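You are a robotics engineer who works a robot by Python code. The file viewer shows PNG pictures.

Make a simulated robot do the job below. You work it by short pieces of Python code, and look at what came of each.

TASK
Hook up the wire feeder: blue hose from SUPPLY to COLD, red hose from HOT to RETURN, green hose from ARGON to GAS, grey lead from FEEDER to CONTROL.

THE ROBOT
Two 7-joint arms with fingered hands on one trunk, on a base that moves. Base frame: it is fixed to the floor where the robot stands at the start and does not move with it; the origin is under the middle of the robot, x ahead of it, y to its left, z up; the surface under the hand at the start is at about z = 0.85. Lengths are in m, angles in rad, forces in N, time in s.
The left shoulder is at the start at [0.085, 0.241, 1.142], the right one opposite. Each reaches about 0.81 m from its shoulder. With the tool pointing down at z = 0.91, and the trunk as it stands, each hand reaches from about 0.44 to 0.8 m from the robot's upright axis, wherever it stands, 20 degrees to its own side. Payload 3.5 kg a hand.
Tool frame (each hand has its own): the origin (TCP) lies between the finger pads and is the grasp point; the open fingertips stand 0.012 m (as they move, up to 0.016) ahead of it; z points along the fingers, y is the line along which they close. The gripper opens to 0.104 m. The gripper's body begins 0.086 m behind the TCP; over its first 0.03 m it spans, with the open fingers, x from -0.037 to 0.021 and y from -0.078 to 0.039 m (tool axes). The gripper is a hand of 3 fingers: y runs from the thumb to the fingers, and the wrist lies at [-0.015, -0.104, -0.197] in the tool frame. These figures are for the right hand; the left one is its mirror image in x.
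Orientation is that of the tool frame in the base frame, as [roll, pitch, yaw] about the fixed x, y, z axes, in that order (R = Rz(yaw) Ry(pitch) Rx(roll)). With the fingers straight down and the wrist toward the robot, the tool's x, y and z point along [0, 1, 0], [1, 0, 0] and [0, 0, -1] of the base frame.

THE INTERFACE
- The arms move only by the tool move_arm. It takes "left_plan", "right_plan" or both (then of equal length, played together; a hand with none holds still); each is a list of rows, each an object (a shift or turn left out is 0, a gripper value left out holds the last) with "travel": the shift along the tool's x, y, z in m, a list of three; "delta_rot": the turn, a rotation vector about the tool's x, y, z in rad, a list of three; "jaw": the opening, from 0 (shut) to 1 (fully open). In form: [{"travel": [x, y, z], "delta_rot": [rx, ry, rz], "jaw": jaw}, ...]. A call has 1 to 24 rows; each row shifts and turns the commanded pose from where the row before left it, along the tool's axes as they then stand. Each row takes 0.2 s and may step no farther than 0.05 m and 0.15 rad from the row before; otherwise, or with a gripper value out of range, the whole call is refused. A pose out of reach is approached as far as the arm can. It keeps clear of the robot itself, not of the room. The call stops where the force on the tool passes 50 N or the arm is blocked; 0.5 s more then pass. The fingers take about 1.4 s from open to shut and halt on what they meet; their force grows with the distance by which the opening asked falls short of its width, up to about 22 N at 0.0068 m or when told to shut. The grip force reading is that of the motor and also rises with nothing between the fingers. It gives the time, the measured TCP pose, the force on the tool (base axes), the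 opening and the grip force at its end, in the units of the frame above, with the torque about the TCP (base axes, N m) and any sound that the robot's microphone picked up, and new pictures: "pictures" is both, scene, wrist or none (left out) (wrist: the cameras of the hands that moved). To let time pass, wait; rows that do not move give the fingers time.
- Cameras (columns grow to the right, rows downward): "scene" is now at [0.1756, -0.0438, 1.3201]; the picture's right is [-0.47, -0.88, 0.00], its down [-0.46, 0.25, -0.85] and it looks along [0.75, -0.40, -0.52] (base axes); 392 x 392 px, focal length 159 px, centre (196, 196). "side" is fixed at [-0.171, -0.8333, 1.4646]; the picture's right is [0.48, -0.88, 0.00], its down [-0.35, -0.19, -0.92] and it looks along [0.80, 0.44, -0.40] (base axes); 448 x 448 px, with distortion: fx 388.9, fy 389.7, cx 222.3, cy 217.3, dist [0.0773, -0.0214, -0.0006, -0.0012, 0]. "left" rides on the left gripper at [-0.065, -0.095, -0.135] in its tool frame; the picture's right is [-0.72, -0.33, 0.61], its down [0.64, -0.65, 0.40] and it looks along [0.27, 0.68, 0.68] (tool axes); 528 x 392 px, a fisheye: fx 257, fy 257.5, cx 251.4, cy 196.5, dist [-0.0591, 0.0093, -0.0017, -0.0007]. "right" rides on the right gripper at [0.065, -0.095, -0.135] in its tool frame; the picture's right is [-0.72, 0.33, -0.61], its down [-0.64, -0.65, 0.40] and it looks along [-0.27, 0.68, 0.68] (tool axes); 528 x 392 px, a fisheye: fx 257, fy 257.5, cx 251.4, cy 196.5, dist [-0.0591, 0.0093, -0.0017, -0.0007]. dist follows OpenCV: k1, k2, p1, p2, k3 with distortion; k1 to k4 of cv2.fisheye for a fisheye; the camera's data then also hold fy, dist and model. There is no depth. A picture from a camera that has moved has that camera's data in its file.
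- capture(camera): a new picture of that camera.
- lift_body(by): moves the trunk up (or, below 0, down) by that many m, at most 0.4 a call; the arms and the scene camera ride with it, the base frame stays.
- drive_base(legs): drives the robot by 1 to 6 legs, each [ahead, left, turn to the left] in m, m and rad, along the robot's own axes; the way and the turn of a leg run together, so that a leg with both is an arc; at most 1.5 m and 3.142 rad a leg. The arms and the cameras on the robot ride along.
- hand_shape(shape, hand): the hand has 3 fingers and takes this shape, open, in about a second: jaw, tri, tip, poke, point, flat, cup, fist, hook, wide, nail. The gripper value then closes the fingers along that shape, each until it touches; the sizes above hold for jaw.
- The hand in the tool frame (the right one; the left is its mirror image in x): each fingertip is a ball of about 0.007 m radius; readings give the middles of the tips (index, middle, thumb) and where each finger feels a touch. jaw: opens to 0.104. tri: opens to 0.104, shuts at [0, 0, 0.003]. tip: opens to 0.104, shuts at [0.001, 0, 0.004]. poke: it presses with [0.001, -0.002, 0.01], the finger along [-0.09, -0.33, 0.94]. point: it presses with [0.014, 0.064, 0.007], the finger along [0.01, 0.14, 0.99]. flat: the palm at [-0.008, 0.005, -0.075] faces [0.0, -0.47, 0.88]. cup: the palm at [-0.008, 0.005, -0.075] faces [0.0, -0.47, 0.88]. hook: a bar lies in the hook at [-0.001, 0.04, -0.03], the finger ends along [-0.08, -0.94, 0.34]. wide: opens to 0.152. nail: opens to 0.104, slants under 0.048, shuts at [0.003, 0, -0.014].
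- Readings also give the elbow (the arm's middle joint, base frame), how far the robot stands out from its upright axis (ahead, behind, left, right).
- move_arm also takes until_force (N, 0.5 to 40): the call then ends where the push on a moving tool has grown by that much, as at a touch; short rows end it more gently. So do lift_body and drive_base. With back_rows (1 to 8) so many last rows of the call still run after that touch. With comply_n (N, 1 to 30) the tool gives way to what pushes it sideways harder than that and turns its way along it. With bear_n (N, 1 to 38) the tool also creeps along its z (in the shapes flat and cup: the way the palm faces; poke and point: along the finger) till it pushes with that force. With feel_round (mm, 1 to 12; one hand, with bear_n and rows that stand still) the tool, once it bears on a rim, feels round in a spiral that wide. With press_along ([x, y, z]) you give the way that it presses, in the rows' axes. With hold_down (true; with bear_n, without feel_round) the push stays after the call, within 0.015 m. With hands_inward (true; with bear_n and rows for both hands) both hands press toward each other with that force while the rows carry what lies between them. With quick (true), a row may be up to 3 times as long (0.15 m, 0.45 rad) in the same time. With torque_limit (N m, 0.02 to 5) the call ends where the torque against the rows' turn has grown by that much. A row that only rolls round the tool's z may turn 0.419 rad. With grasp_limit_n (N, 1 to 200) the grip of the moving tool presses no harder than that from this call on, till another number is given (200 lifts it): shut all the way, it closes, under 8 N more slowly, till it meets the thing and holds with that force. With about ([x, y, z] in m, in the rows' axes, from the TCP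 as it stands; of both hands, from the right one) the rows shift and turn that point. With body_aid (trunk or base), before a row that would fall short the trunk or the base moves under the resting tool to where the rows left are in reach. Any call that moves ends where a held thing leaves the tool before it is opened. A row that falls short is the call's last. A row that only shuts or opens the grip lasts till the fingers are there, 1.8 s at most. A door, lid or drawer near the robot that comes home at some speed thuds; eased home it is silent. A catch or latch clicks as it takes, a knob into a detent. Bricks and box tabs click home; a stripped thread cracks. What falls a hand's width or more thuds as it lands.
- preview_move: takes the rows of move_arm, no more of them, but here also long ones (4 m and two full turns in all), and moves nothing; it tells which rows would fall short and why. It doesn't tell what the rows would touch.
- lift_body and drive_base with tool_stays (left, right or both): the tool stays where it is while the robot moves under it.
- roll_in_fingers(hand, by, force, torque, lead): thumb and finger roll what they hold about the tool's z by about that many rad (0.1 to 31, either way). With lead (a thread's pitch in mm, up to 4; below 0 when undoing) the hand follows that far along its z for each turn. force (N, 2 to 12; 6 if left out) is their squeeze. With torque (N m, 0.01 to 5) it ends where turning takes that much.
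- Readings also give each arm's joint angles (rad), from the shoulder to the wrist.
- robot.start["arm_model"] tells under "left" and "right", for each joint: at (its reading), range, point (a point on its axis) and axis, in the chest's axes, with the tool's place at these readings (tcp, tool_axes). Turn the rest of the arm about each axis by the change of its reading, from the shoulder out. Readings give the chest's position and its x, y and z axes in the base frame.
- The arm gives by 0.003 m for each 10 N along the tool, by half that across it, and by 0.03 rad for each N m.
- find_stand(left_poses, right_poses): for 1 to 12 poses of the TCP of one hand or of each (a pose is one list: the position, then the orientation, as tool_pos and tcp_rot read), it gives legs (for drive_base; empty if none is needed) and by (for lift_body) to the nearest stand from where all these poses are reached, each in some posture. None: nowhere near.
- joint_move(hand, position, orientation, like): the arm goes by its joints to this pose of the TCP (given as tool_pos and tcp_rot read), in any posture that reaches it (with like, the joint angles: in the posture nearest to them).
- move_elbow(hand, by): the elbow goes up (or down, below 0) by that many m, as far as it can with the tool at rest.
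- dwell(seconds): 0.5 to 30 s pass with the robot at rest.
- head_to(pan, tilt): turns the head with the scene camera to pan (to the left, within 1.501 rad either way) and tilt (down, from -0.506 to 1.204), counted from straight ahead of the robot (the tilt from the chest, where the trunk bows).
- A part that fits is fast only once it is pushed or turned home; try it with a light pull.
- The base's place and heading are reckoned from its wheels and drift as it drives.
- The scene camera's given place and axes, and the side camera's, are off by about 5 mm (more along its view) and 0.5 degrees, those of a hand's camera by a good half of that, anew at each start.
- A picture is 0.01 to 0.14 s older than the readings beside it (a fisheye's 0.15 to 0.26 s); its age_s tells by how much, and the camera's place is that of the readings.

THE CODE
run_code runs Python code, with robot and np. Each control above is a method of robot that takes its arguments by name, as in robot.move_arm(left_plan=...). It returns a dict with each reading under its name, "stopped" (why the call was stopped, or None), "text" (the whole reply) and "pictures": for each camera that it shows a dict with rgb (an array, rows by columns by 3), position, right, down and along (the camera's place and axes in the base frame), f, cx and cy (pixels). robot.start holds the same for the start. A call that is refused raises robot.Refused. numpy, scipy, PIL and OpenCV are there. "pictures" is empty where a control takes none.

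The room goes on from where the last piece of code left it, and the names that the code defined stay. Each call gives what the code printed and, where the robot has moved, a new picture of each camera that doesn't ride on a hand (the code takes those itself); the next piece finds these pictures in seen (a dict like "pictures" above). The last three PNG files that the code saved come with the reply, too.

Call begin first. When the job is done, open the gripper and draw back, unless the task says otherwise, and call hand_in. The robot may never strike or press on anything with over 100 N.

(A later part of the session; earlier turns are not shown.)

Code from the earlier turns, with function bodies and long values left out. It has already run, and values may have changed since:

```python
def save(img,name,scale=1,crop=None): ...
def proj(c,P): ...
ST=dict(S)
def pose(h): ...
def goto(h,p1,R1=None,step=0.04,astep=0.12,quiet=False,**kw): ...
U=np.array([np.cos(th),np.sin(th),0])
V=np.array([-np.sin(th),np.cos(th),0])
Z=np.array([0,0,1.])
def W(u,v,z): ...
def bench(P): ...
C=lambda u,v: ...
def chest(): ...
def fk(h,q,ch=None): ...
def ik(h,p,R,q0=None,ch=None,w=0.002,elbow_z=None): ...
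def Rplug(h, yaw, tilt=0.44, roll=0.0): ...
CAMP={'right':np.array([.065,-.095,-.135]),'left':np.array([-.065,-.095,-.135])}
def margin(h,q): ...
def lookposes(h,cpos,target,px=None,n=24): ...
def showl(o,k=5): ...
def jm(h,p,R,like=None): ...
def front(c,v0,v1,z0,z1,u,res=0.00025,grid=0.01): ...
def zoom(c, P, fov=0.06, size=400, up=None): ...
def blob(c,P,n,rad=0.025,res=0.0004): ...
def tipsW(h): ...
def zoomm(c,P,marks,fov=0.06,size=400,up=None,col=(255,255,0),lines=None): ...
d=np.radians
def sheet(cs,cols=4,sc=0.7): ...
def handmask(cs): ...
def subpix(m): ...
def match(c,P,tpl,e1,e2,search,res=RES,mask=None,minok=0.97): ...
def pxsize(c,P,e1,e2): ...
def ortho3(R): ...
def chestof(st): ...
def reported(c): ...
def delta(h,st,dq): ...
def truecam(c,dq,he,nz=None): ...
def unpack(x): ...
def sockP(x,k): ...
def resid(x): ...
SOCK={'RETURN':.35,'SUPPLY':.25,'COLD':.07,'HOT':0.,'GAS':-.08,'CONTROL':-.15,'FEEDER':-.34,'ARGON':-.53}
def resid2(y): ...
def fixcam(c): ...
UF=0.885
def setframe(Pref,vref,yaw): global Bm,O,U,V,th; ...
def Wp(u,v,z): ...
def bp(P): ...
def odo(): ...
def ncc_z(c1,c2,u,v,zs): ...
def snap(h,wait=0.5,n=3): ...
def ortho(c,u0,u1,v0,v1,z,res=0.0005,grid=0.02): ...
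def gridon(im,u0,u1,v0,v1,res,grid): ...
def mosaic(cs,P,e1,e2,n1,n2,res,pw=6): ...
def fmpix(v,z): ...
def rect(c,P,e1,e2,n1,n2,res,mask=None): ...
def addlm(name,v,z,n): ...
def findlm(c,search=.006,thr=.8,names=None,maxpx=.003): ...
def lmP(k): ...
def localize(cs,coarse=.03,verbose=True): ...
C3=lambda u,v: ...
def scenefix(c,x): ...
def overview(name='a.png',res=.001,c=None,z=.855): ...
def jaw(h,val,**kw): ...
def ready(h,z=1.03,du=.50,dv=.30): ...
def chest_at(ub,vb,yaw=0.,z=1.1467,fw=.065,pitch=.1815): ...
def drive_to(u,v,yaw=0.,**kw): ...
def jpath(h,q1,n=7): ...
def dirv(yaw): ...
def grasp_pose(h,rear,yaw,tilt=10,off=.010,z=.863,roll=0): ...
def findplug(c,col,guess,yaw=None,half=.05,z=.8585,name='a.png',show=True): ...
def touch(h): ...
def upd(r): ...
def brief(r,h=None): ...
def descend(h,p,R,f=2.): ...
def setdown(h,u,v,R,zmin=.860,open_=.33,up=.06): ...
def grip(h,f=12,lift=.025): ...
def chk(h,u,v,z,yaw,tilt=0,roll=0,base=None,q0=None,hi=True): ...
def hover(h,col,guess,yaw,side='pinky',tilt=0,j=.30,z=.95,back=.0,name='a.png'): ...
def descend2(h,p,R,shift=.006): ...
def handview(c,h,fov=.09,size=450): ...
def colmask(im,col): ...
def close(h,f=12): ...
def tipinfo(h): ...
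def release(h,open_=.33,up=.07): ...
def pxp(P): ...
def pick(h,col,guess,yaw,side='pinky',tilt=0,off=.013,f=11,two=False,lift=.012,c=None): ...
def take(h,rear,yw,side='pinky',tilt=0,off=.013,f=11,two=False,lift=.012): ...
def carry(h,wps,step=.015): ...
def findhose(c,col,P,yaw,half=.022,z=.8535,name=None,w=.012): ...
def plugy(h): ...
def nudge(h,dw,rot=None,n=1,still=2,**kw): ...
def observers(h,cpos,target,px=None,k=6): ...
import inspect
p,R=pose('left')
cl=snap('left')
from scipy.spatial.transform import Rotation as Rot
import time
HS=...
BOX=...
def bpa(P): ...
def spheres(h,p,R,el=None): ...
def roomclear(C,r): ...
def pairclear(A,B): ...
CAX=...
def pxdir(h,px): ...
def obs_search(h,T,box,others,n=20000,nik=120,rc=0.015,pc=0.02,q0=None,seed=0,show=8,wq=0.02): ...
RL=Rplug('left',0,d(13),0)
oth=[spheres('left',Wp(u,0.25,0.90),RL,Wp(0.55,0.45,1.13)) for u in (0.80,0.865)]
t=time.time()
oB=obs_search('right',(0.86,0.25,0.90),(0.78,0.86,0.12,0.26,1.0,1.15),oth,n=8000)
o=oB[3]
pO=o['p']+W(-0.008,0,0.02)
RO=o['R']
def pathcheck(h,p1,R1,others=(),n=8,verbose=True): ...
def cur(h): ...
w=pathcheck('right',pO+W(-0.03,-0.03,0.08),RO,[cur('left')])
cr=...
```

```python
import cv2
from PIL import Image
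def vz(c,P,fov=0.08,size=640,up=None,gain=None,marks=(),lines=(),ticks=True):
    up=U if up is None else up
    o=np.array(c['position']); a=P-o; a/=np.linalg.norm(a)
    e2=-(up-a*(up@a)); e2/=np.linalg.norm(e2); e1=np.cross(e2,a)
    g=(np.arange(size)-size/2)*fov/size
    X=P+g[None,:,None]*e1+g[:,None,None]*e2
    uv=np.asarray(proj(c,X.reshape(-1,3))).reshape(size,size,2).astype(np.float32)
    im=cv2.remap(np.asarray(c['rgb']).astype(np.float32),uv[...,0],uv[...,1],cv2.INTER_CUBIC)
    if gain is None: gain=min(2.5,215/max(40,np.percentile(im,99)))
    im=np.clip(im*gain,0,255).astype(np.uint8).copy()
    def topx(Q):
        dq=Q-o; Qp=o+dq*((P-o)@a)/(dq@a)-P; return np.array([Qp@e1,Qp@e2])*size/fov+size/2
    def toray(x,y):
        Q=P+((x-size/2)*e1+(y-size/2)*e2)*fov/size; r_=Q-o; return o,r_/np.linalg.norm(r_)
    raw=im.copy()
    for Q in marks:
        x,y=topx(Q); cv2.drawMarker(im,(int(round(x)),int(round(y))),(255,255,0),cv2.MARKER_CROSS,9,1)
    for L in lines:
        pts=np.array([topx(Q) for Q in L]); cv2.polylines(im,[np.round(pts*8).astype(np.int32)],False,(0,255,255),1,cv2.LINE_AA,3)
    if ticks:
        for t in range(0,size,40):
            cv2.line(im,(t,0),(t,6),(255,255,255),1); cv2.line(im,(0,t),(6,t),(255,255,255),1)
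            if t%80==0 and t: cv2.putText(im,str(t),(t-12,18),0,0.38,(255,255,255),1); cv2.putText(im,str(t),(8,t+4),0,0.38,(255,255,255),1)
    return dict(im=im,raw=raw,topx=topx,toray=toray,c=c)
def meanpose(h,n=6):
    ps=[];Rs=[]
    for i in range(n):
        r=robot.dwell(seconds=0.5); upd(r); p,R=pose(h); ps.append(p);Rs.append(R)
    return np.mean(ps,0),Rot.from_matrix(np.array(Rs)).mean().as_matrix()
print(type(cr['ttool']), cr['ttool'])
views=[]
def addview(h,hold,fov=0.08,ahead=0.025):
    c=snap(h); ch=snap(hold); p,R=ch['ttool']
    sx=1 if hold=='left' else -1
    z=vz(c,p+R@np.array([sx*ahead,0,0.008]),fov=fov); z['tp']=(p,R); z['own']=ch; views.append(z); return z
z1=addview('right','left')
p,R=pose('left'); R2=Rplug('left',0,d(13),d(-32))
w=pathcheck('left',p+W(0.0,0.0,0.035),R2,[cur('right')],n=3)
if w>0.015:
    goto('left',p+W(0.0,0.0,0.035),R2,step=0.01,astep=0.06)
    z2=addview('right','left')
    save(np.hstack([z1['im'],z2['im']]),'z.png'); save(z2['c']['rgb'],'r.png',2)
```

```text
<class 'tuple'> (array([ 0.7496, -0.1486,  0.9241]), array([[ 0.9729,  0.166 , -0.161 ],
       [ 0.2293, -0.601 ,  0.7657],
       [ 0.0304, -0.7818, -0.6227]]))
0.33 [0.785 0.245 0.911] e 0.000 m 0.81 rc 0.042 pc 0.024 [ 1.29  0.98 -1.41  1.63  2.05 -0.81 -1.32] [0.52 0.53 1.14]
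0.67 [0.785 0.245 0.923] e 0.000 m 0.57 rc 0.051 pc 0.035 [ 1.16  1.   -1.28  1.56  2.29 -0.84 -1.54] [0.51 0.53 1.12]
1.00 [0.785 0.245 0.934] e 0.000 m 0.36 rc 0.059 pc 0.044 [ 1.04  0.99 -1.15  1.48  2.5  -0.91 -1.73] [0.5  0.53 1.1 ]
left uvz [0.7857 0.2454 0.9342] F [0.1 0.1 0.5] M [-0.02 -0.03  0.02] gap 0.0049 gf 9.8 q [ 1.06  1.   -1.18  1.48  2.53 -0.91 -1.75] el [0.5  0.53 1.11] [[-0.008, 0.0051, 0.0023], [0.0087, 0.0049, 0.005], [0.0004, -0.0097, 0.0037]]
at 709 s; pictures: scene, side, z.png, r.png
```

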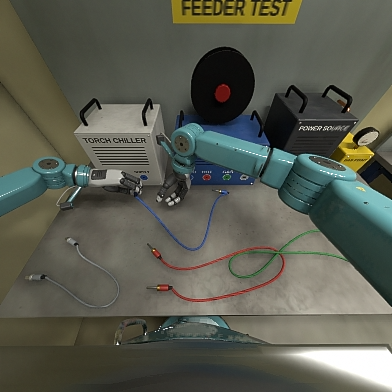

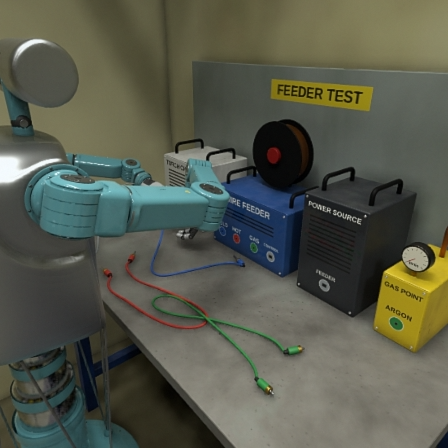

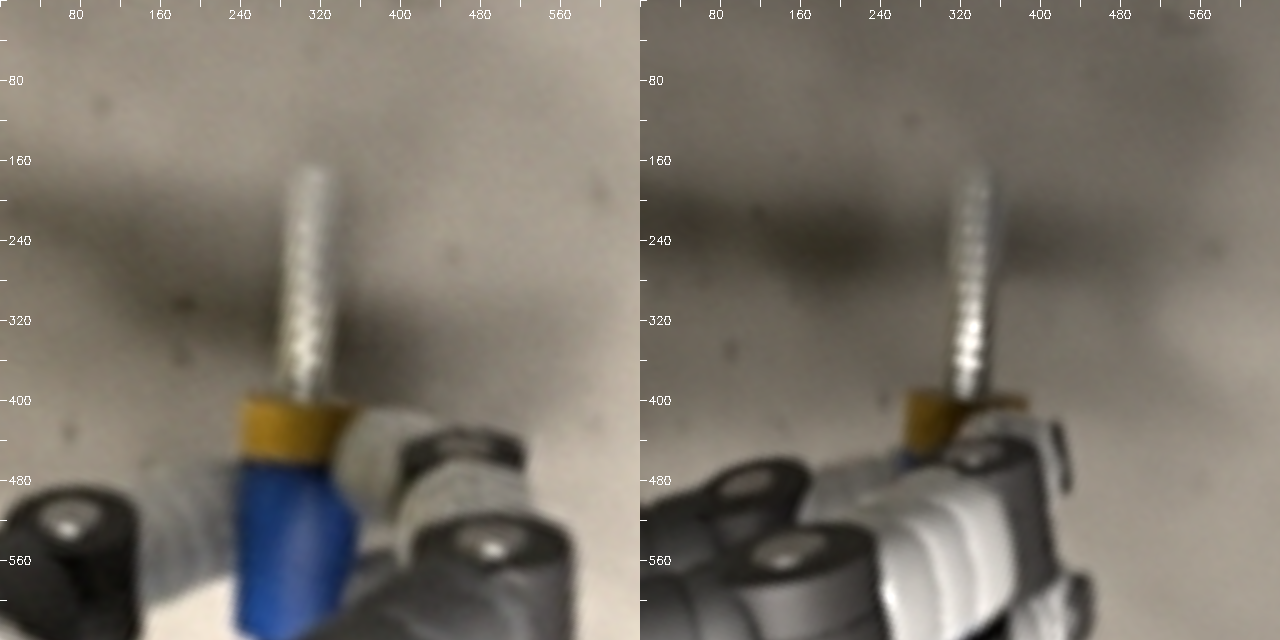

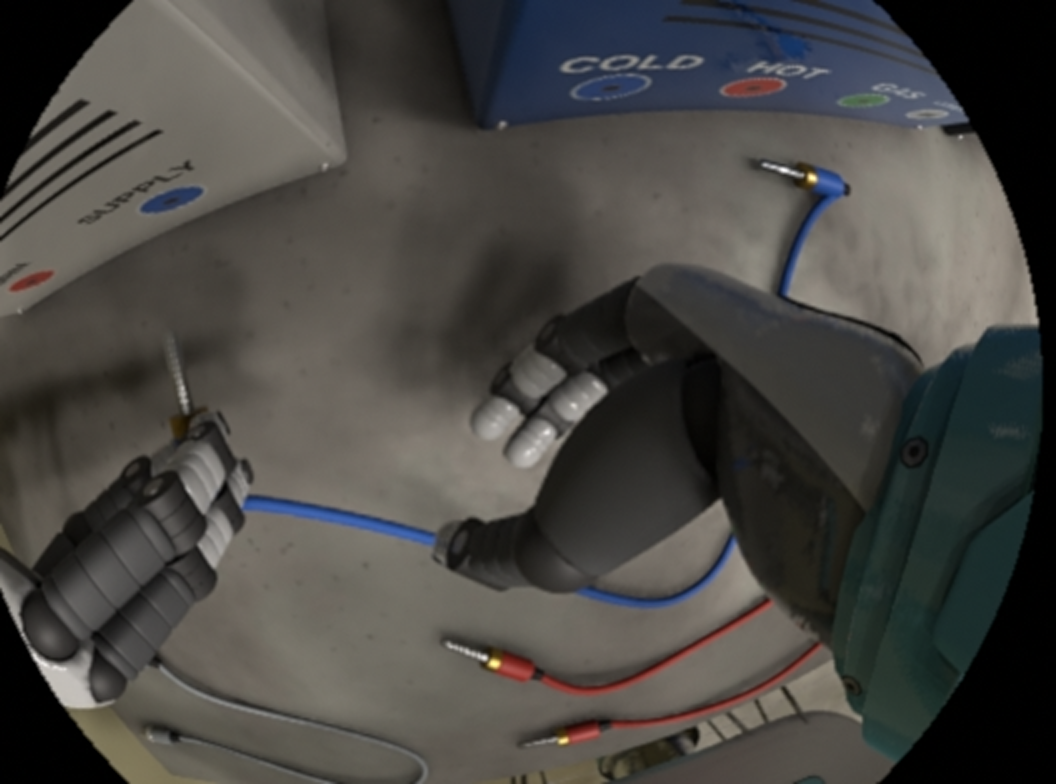

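```python
def tritool(zs,pts):
    A=np.zeros((3,3));b=np.zeros(3);L=[]
    for z,(x,y) in zip(zs,pts):
        o,r_=z['toray'](x,y); p,R=z['tp']; o=R.T@(o-p); r_=R.T@r_; M=np.eye(3)-np.outer(r_,r_); A+=M;b+=M@o; L.append((o,M))
    X=np.linalg.solve(A,b); return X,[round(1000*np.linalg.norm(M@(X-o)),2) for o,M in L]
tip,e1=tritool([z1,z2],[(314,165),(337,162)]); bas,e2=tritool([z1,z2],[(301,398),(326,393)])
ax=(tip-bas); print(tip,e1,bas,e2,np.linalg.norm(ax)); ax/=np.linalg.norm(ax); print(ax,np.degrees(np.arcsin(ax[1:])))
def plugmodel(p,R,tip,ax,pin=0.029):
    T_=p+R@tip; a=R@ax; e1=np.cross(a,Z); e1/=np.linalg.norm(e1); e2=np.cross(a,e1); th=np.linspace(0,2*np.pi,25)
    circ=lambda s,r_: [T_-a*s+r_*(np.cos(t)*e1+np.sin(t)*e2) for t in th]
    return [circ(0,0.003),circ(pin,0.0075),circ(pin+0.031,0.0075),[T_,T_-a*(pin+0.041)]]
def sockcirc(name,rs=(0.004,0.015)):
    th=np.linspace(0,2*np.pi,33); S_=Wp(UF,SOCK[name],0.9)
    return [[S_+r_*(np.cos(t)*V+np.sin(t)*Z) for t in th] for r_ in rs]
p,R=z1['tp']
a=vz(z1['own'],p,fov=0.06,size=480,lines=plugmodel(p,R,tip,ax))
b=vz(z1['own'],Wp(UF,0.25,0.9),fov=0.05,size=480,up=Z,lines=sockcirc('SUPPLY'))
c=vz(z1['c'],Wp(UF,0.25,0.9),fov=0.05,size=480,up=Z,lines=sockcirc('SUPPLY'))
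save(np.hstack([a['im'],b['im'],c['im']]),'z.png'); print(SOCK)
```

```text
[ 0.0433 -0.0028  0.016 ] [np.float64(0.18), np.float64(0.18)] [ 0.0146 -0.0043  0.0085] [np.float64(0.25), np.float64(0.25)] 0.029701191977902282
[0.9665 0.0487 0.2518] [ 2.7928 14.5865]
{'RETURN': 0.35, 'SUPPLY': 0.25, 'COLD': 0.07, 'HOT': 0.0, 'GAS': -0.08, 'CONTROL': -0.15, 'FEEDER': -0.34, 'ARGON': -0.53}
at 709 s; pictures: z.png
```

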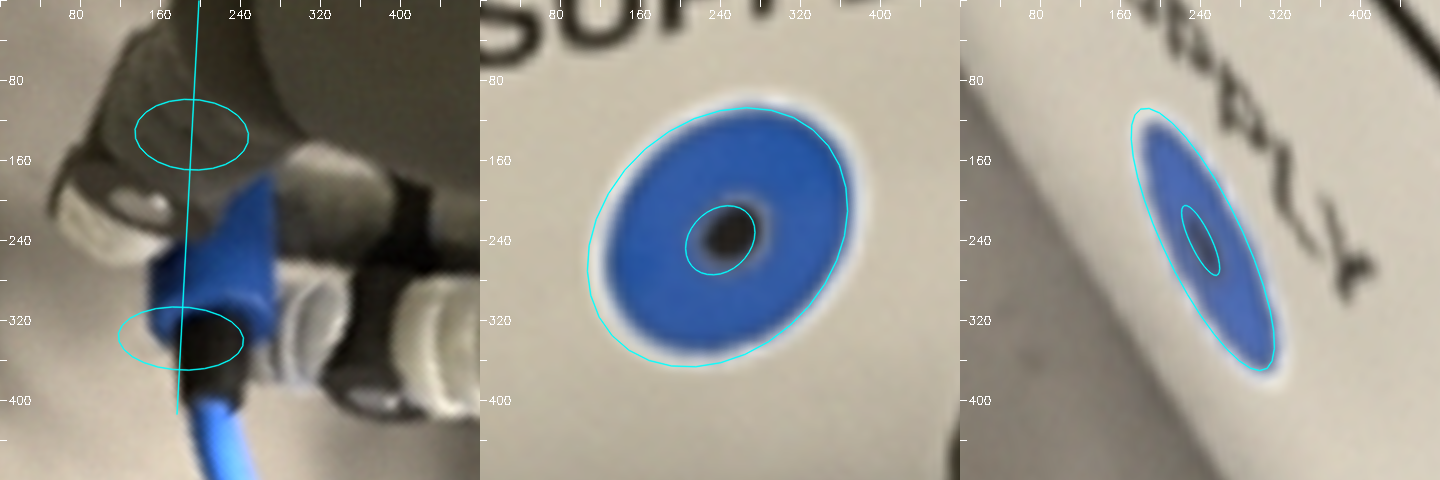

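```python
def tipcirc(z,h,tips=None):
    p,R=z['tp']; tips=np.array(ST[h+'_fingertips']) if tips is None else tips; out=[]
    return tips
print(ST['left_fingertips'])
def balls(c,p,R,tips,r=0.007):
    out=[]; th=np.linspace(0,2*np.pi,25)
    for t in tips:
        P=p+R@np.array(t); a=P-np.array(c['position']); a/=np.linalg.norm(a); e1=np.cross(a,Z); e1/=np.linalg.norm(e1); e2=np.cross(a,e1)
        out.append([P+r*(np.cos(x)*e1+np.sin(x)*e2) for x in th])
    return out
tips=ST['left_fingertips']
ims=[]
for z in (z1,z2):
    p,R=z['tp']; ims.append(vz(z['c'],p+R@np.array([0.012,0,0.005]),fov=0.08,size=480,lines=balls(z['c'],p,R,tips)+plugmodel(p,R,tip,ax))['im'])
p,R=z1['tp']; ims.append(vz(z1['own'],p,fov=0.08,size=480,lines=balls(z1['own'],p,R,tips))['im'])
save(np.hstack(ims),'z.png')
for z in (z1,z2):
    print('right cam landmarks',[(k) for k in findlm(z['c'])][:3] if 0 else '')
print(findlm(z1['c']))
print(findlm(z1['own']))
```

```text
[[-0.0088, 0.0093, 0.004], [0.0088, 0.0098, 0.0056], [0.0006, -0.0143, 0.0036]]
right cam landmarks 
right cam landmarks 
[('COLD', array([305.1493,  43.4498]), 0.8960924744606018), ('SUPPLYa', array([ 53.8623, 102.0359]), 0.9646415710449219), ('SUPPLYb', array([76.2366, 89.7956]), 0.9482892155647278), ('COLDa', array([303.7609,  29.7868]), 0.9622280597686768), ('COLDb', array([333.0187,  29.3539]), 0.9696454405784607), ('HOTa', array([386.2107,  32.4381]), 0.9305676817893982), ('gr1', array([74.4792, 66.8626]), 0.9893222451210022)]
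[('SUPPLYa', array([168.4676, 324.4713]), 0.8677842617034912), ('SUPPLYb', array([164.0115, 302.0401]), 0.9613668322563171), ('wf1', array([ 97.1174, 138.8554]), 0.9603875875473022)]
at 709 s; pictures: z.png
```

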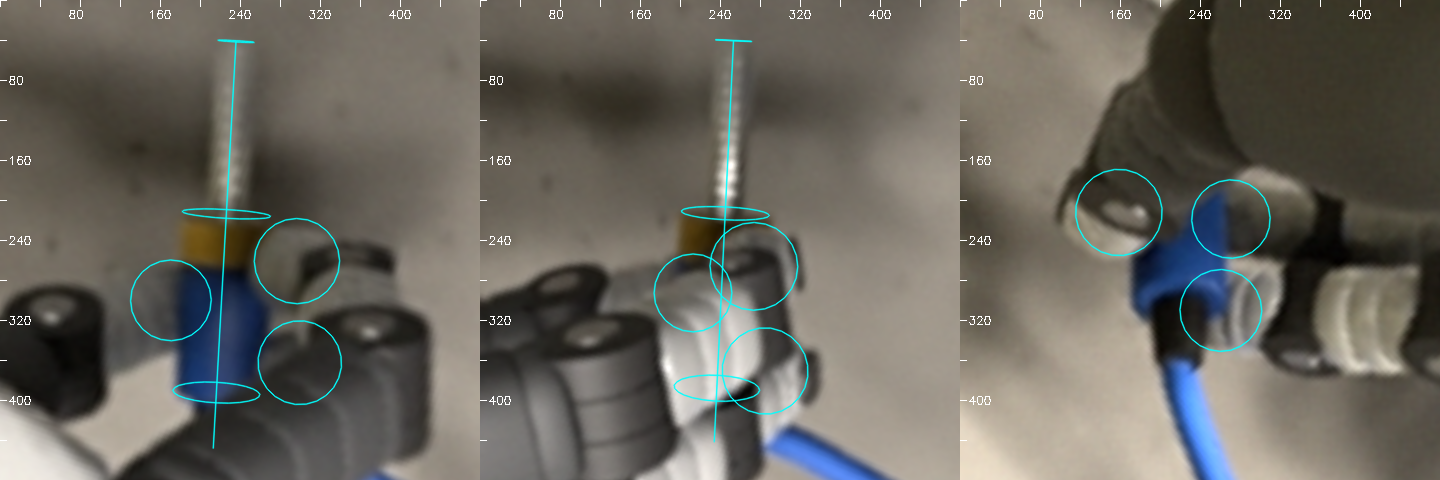

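```python
def Ralign(h,ax,roll=0.0):
    R0=Rplug(h,0,d(13),roll); a=R0@ax; c=np.cross(a,U); s=np.linalg.norm(c)
    return Rot.from_rotvec(c/s*np.arctan2(s,a@U)).as_matrix()@R0
def fine(h,p,R,it=3,tol=0.0005):
    for i in range(it):
        pm,Rm=meanpose(h,2)
        e=p-pm; er=Rot.from_matrix(R@Rm.T).as_rotvec()
        if np.linalg.norm(e)<tol and np.linalg.norm(er)<0.006: break
        row={'travel':list(Rm.T@e),'delta_rot':list(Rm.T@er)}
        upd(robot.move_arm(**{h+'_plan':[row,{},{}]}))
    return meanpose(h,2)
RI=Ralign('left',ax,0.0)
S_=Wp(UF,SOCK['SUPPLY'],0.9)
pI=S_-RI@tip
goto('left',pI-U*0.03,RI,step=0.01,astep=0.06)
goto('left',pI-U*0.006,RI,step=0.006)
for i in range(3):
    upd(robot.dwell(seconds=0.5)); print(bp(pose('left')[0]+pose('left')[1]@tip).round(4),bench(pose('left')[1]@ax).round(4))
z3=addview('right','left'); p,R=z3['tp']; print(bp(p+R@tip),bench(R@ax))
a=vz(z3['c'],S_-U*0.018,fov=0.07,lines=plugmodel(p,R,tip,ax)+sockcirc('SUPPLY')+[[S_,S_-U*0.006]])
save(np.hstack([a['raw'],a['im']]),'z.png'); save(z3['c']['rgb'],'r.png',2)
```

```text
left uvz [0.8086 0.2443 0.9051] F [-0.9  0.1 -0.3] M [-0.03 -0.03  0.  ] gap 0.0049 gf 10.3 q [ 1.44  0.9  -1.56  1.62  1.8  -0.8  -1.06] el [0.54 0.51 1.15] [[-0.0081, 0.0052, 0.0037], [0.009, 0.006, 0.0054], [0.0012, -0.0101, 0.0039]]
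left uvz [0.8324 0.2442 0.9053] F [ 1.4 -0.8 -0.2] M [-0.    0.01  0.02] gap 0.0049 gf 10.6 q [ 1.42  0.83 -1.52  1.49  1.85 -0.84 -1.14] el [0.56 0.5  1.15] [[-0.0074, 0.0053, 0.0028], [0.0093, 0.006, 0.005], [0.0007, -0.0101, 0.0038]]
[0.8779 0.2494 0.9008] [1.     0.0017 0.0012]
[0.8778 0.2495 0.9009] [1.     0.0017 0.0012]
[0.8779 0.2496 0.9009] [1.     0.0037 0.0012]
[0.8783 0.2499 0.9007] [1.     0.0017 0.0008]
at 715 s; pictures: scene, side, z.png, r.png
```

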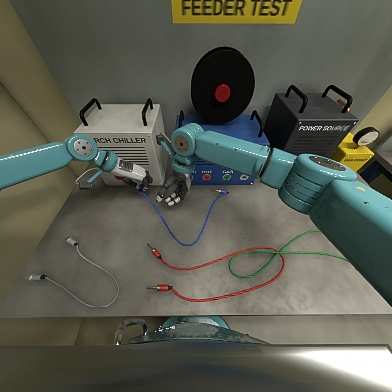

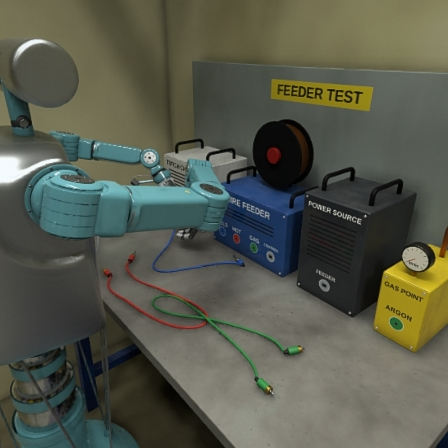

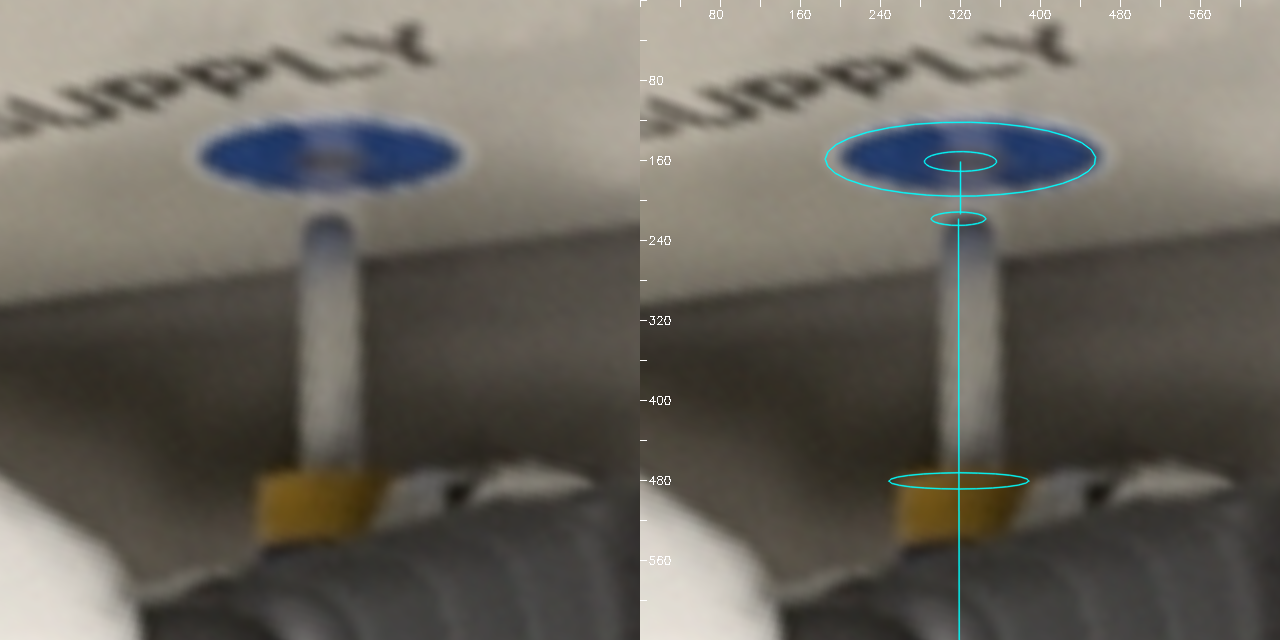

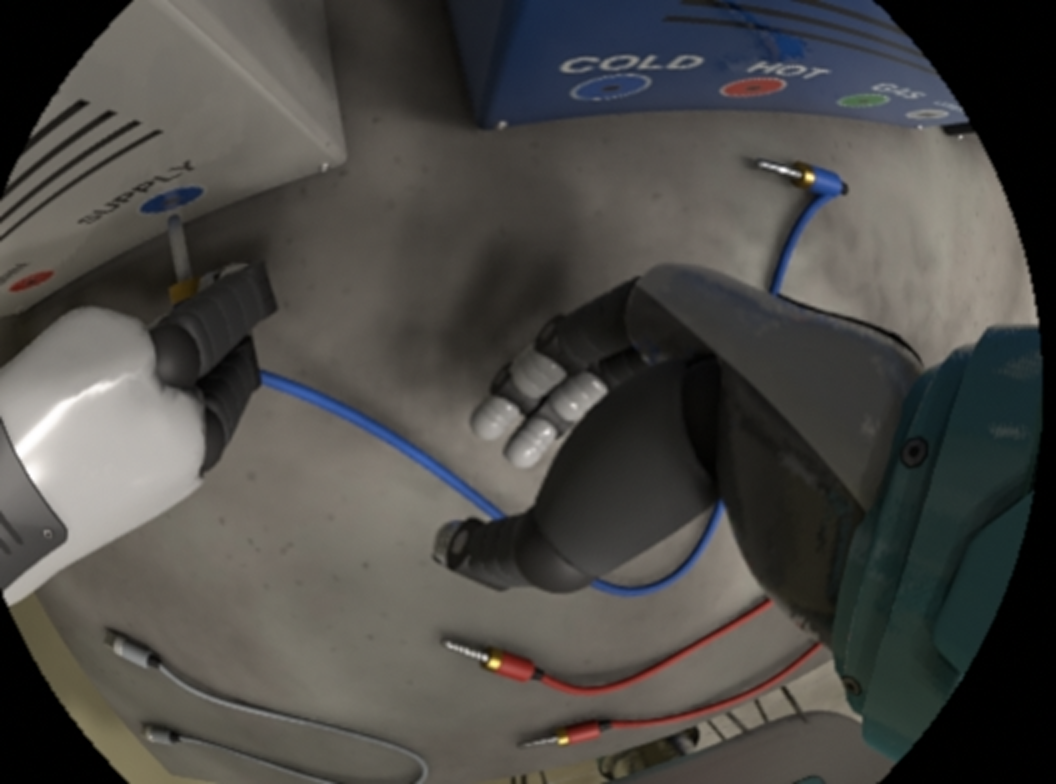

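```python
def push(h,dist,f,step=0.001,dirw=None,**kw):
    dirw=U if dirw is None else dirw
    p,R=pose(h); n=min(22,max(1,int(round(abs(dist)/step))))
    row={'travel':[float(x) for x in R.T@dirw*dist/n]}
    r=robot.move_arm(**{h+'_plan':[row]*n+[{},{}]},until_force=f,**kw); upd(r)
    return r
def rep(h,r,tip):
    p,R=pose(h); print(' tip',bp(p+R@tip).round(4),'F',bench(np.array(ST[h+'_contact_force'])).round(1),'M',bench(np.array(ST[h+'_moment'])).round(2),'gap',ST[h+'_finger_gap'],'gf',ST[h+'_grip_force'],r.get(h+'_touch'),'| stop:',r['stopped'],'| heard:',r.get('heard'))
r=push('left',0.013,3); rep('left',r,tip)
r=robot.dwell(seconds=1.0); upd(r); rep('left',r,tip)
z4=addview('right','left'); p,R=z4['tp']
a=vz(z4['c'],S_-U*0.012,fov=0.07,lines=plugmodel(p,R,tip,ax)+sockcirc('SUPPLY'))
b=vz(z4['own'],p,fov=0.06); 
save(np.hstack([a['im'],b['im']]),'z.png')
```

```text
tip [0.8918 0.2492 0.9003] F [0.1 0.  0. ] M [0.02 0.03 0.05] gap 0.0049 gf 10.3 [[-0.0077, 0.0049, 0.0032], [0.009, 0.0059, 0.0046], [0.0011, -0.0101, 0.0046]] | stop: None | heard: None
 tip [0.8918 0.2493 0.9003] F [-0.3 -1.   0.8] M [0.01 0.03 0.03] gap 0.0049 gf 9.9 [[-0.0075, 0.0058, 0.0032], [0.0093, 0.0047, 0.0053], [0.0004, -0.0098, 0.0037]] | stop: None | heard: None
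at 720 s; pictures: scene, side, z.png
```

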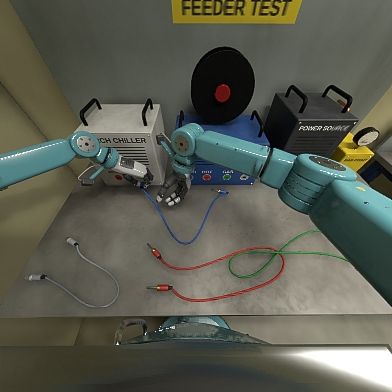

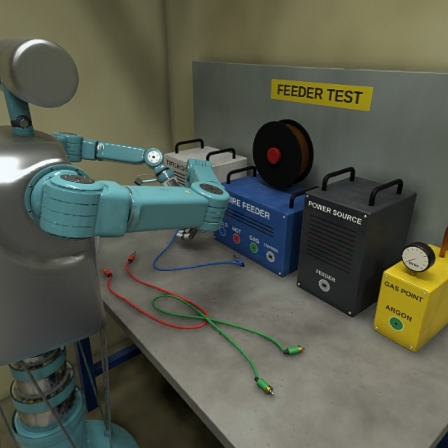

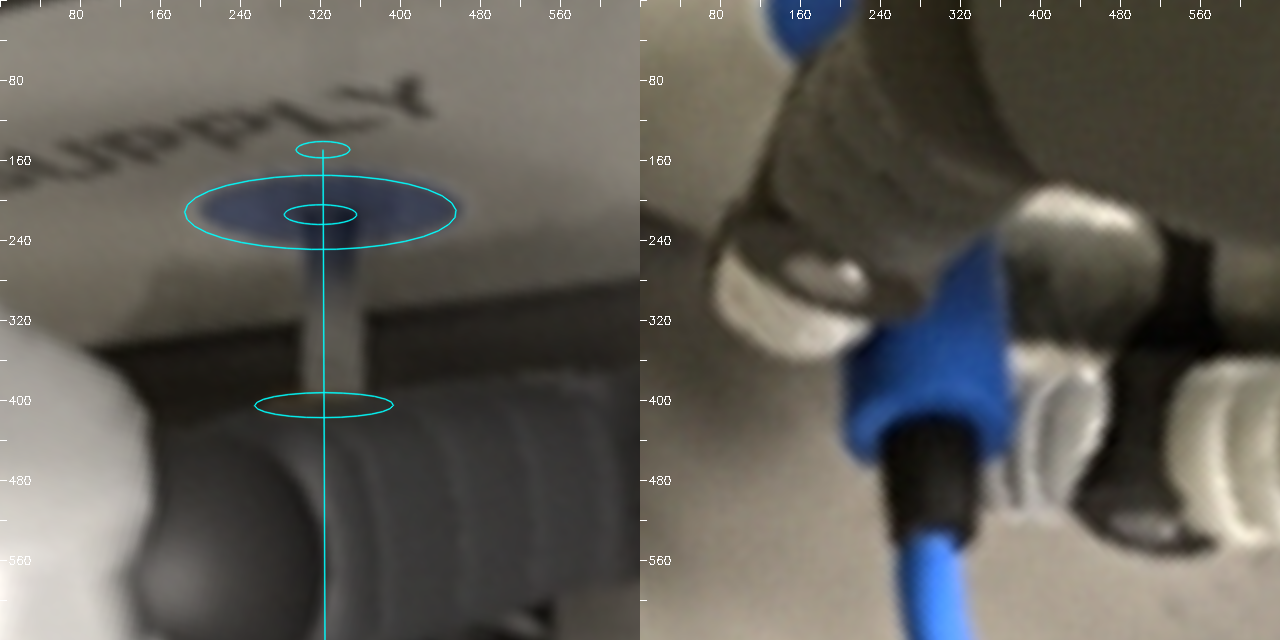

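```python
for k in range(6):
    r=push('left',0.004,4,step=0.001); rep('left',r,tip)
    if r['stopped']: break
r=robot.dwell(seconds=1.0); upd(r); rep('left',r,tip)
z4=addview('right','left'); p,R=z4['tp']
a=vz(z4['c'],S_-U*0.012,fov=0.07,lines=plugmodel(p,R,tip,ax)+sockcirc('SUPPLY'))
b=vz(z4['own'],p,fov=0.06); 
save(np.hstack([a['im'],b['im']]),'z.png')
```

```text
tip [0.8942 0.2496 0.8996] F [-1.2  1.1  0. ] M [-0.   -0.02  0.  ] gap 0.0049 gf 10.2 [[-0.0083, 0.0047, 0.0031], [0.009, 0.005, 0.0044], [0.0004, -0.01, 0.0045]] | stop: stopped in row 5 (left hand): the force on the tool changed by as much as was asked; the commanded pose now lies on the row's line, as far along as the tool got | heard: None
 tip [0.8942 0.2496 0.8997] F [-2.5  0.5  0.2] M [-0.01 -0.    0.02] gap 0.0049 gf 10.0 [[-0.0092, 0.0053, 0.0027], [0.009, 0.0055, 0.0053], [0.0, -0.0105, 0.0041]] | stop: None | heard: None
at 724 s; pictures: scene, side, z.png
```

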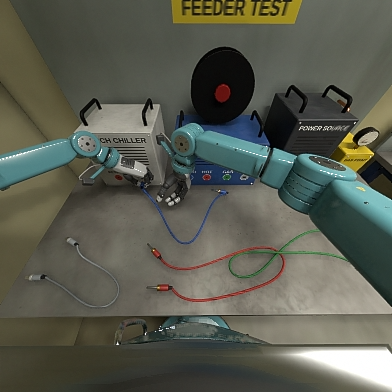

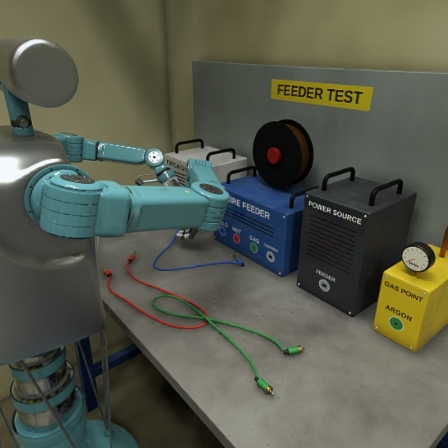

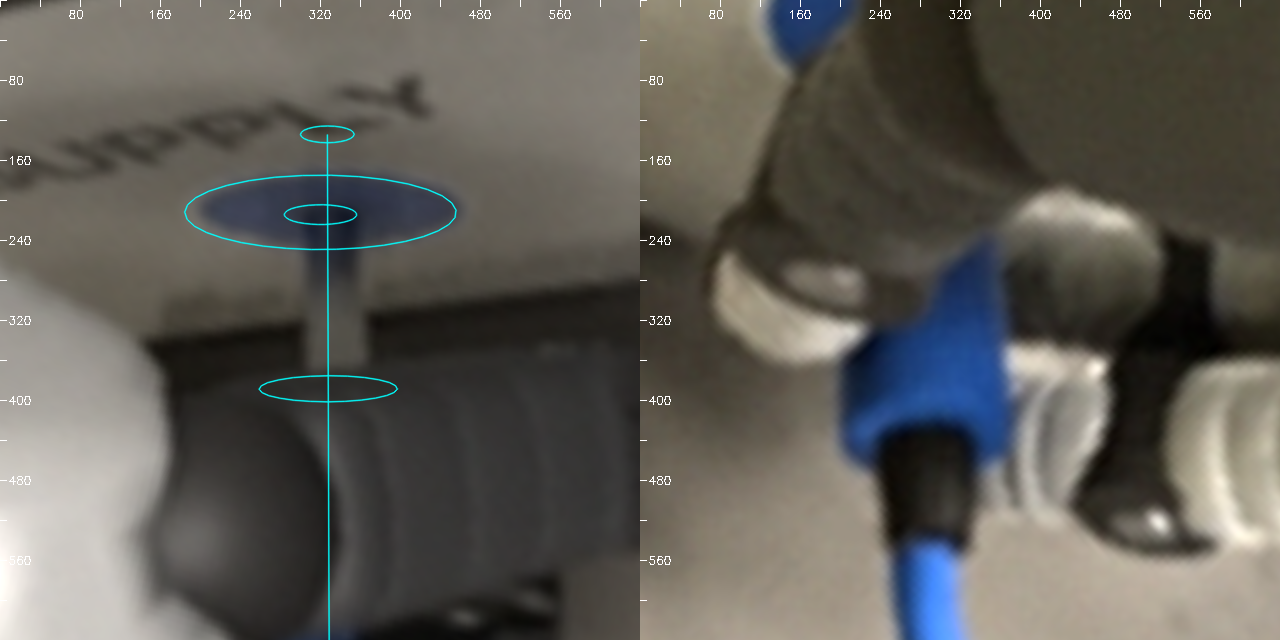

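```python
for k in range(3):
    r=push('left',0.003,8,step=0.001); rep('left',r,tip)
    if r['stopped']: break
r=robot.dwell(seconds=1.0); upd(r); rep('left',r,tip)
z4=addview('right','left'); p,R=z4['tp']
a=vz(z4['c'],S_-U*0.012,fov=0.07,lines=plugmodel(p,R,tip,ax)+sockcirc('SUPPLY'))
b=vz(z4['own'],p,fov=0.06); 
save(np.hstack([a['im'],b['im']]),'z.png')
```

```text
tip [0.8947 0.2491 0.8975] F [-6.8  2.   0.3] M [ 0.04 -0.03  0.01] gap 0.0048 gf 9.7 [[-0.0089, 0.0061, 0.0027], [0.0088, 0.0049, 0.0054], [0.0002, -0.0114, 0.0045]] | stop: None | heard: None
 tip [0.8977 0.2493 0.8974] F [-8.1  1.3 -0.3] M [-0.01  0.01  0.02] gap 0.0053 gf 10.1 [[-0.0089, 0.0049, 0.0029], [0.0087, 0.0047, 0.0044], [0.0004, -0.0108, 0.0031]] | stop: None | heard: None
 tip [0.9005 0.2512 0.8979] F [-6.5  2.4  0.1] M [0.05 0.03 0.05] gap 0.0053 gf 9.8 [[-0.0094, 0.0053, 0.0034], [0.0072, 0.0045, 0.0046], [0.0, -0.011, 0.0028]] | stop: None | heard: None
 tip [0.9005 0.2512 0.8979] F [-4.9  3.  -0.1] M [-0.02 -0.01  0.03] gap 0.0053 gf 10.0 [[-0.0088, 0.0049, 0.0029], [0.0079, 0.0048, 0.0057], [0.0, -0.0112, 0.0034]] | stop: None | heard: None
at 729 s; pictures: scene, side, z.png
```

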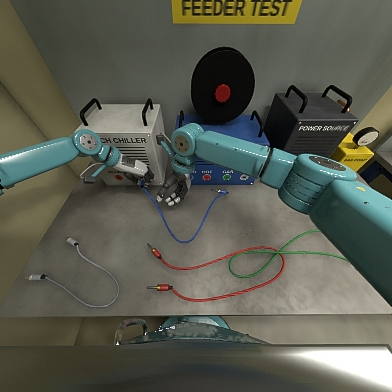

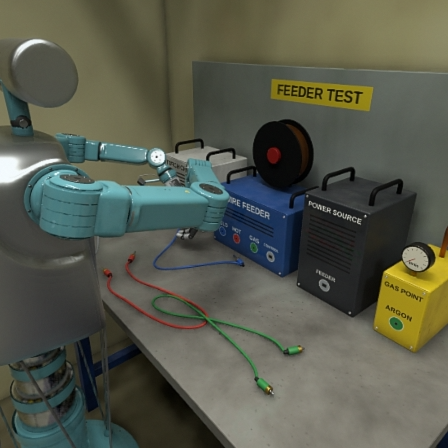

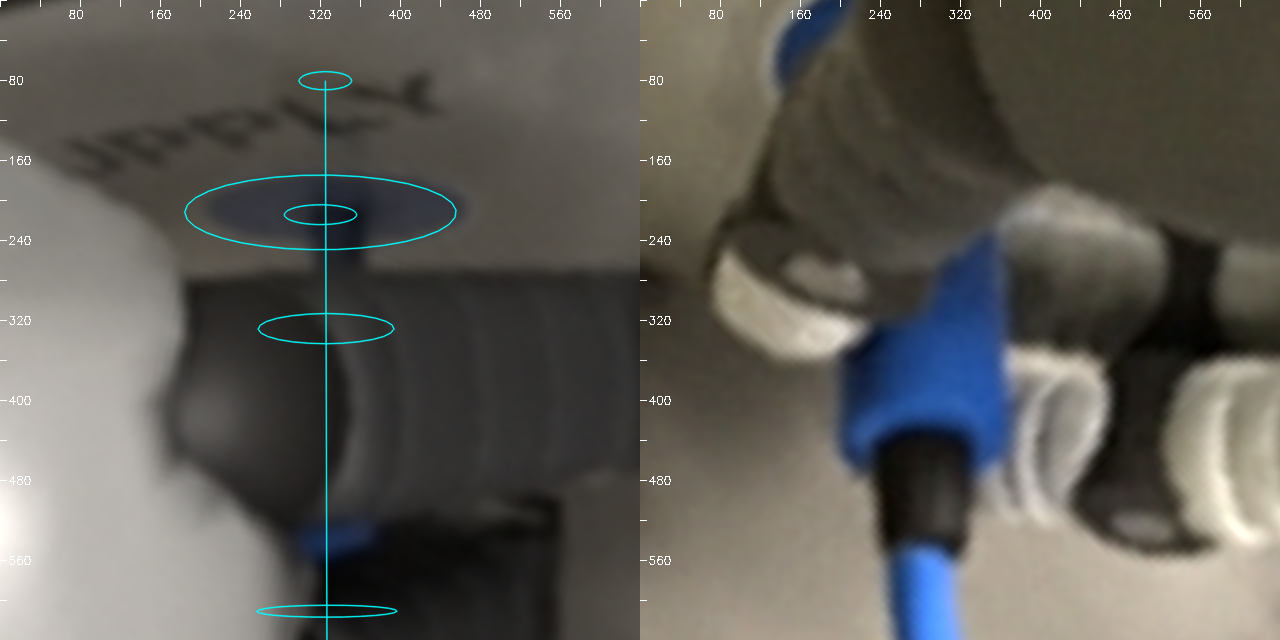

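```python
for k in range(6):
    p,R=pose('left'); t=bp(p+R@tip); dv=np.clip(0.25-t[1],-0.0005,0.0005); dz=np.clip(0.8995-t[2],-0.0005,0.0005)
    r=push('left',0.003,7,step=0.001,dirw=U+V*dv/0.003+Z*dz/0.003); rep('left',r,tip)
    if r['stopped'] or bench(np.array(ST['left_contact_force']))[0]<-12: break
r=robot.dwell(seconds=1.0); upd(r); rep('left',r,tip)
z4=addview('right','left'); p,R=z4['tp']
a=vz(z4['c'],S_-U*0.012,fov=0.07,lines=plugmodel(p,R,tip,ax)+sockcirc('SUPPLY'))
b=vz(z4['own'],p,fov=0.06); 
save(np.hstack([a['im'],b['im']]),'z.png'); save(z4['c']['rgb'],'r.png',2)
```

```text
tip [0.9018 0.2494 0.897 ] F [-9.   2.9  0.7] M [-0.    0.01  0.  ] gap 0.0052 gf 10.0 [[-0.0084, 0.0038, 0.0022], [0.0091, 0.0049, 0.0053], [-0.0008, -0.0113, 0.0031]] | stop: None | heard: None
 tip [0.9054 0.2517 0.8994] F [-11.4   2.1  -0.1] M [0.01 0.01 0.01] gap 0.0052 gf 10.3 [[-0.008, 0.0039, 0.0028], [0.0085, 0.0056, 0.0046], [-0.0003, -0.0108, 0.0031]] | stop: None | heard: None
 tip [0.9078 0.2502 0.8978] F [-13.7   4.    0.2] M [0.02 0.06 0.05] gap 0.0057 gf 10.6 [[-0.0085, 0.0043, 0.0033], [0.0091, 0.0054, 0.0047], [-0.0013, -0.0113, 0.003]] | stop: None | heard: None
 tip [0.9083 0.2501 0.8978] F [-12.8   3.6  -0.7] M [0.04 0.03 0.06] gap 0.0055 gf 9.9 [[-0.0089, 0.0043, 0.003], [0.0084, 0.0044, 0.0051], [-0.0013, -0.0114, 0.0038]] | stop: None | heard: None
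at 735 s; pictures: scene, side, z.png, r.png
```

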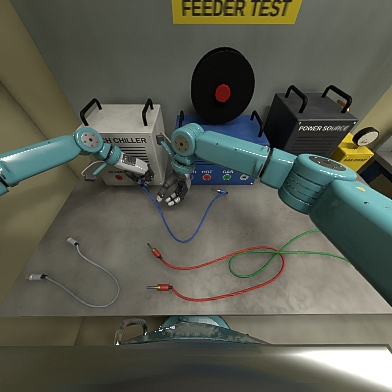

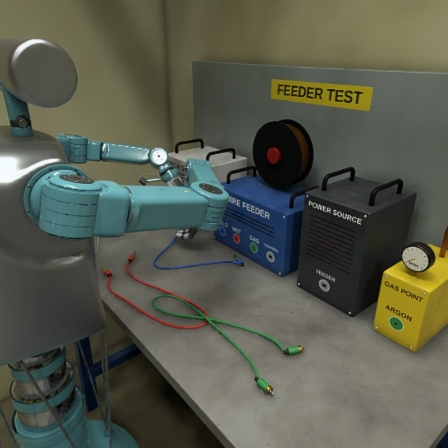

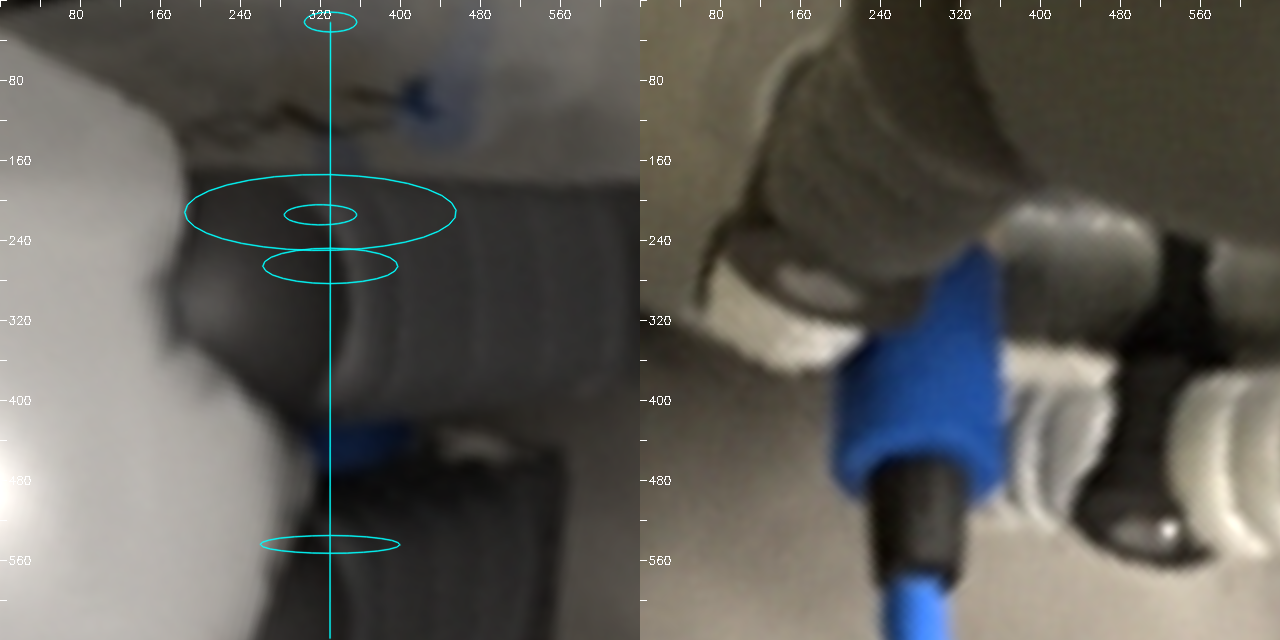

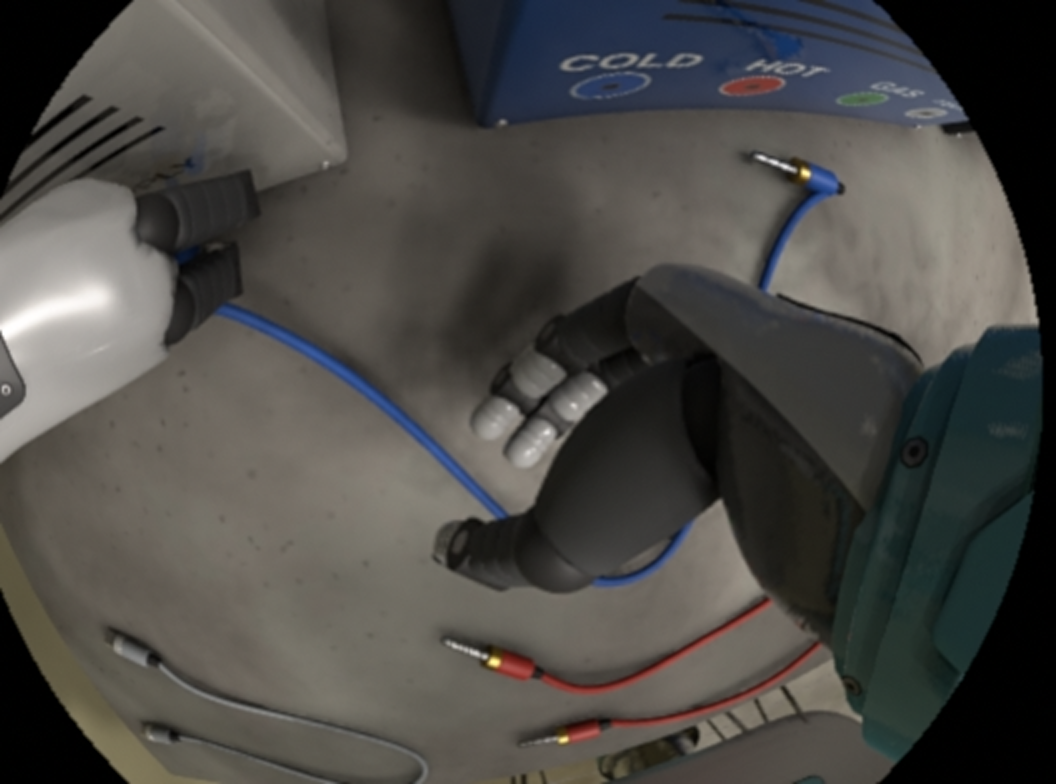

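```python
nudge('left',-U*0.0018+V*0.0005)
jaw('left',0.3)
p,R=pose('left'); print(bp(p))
goto('left',Wp(0.885-0.035,0.2445,0.9053),RI,step=0.005)
z4=addview('right','left'); p,R=z4['tp']
a=vz(z4['c'],S_-U*0.012,fov=0.07,lines=sockcirc('SUPPLY')+[[S_,S_-U*0.06]],marks=[S_-U*x for x in (0.01,0.02,0.03,0.04)])
b=vz(z4['own'],S_-U*0.025,fov=0.07,lines=sockcirc('SUPPLY')+[[S_,S_-U*0.06]],marks=[S_-U*x for x in (0.01,0.02,0.03,0.04)]); 
save(np.hstack([a['im'],b['im']]),'z.png'); save(z4['c']['rgb'],'r.png',2)
```

```text
[0.8598 0.2451 0.9016]
left uvz [0.8543 0.2444 0.9068] F [-0.   0.3 -0.2] M [-0.03  0.02 -0.04] gap 0.03 gf 0.1 q [ 1.41  0.77 -1.48  1.36  1.88 -0.88 -1.21] el [0.57 0.48 1.15]
at 741 s; pictures: scene, side, z.png, r.png
```

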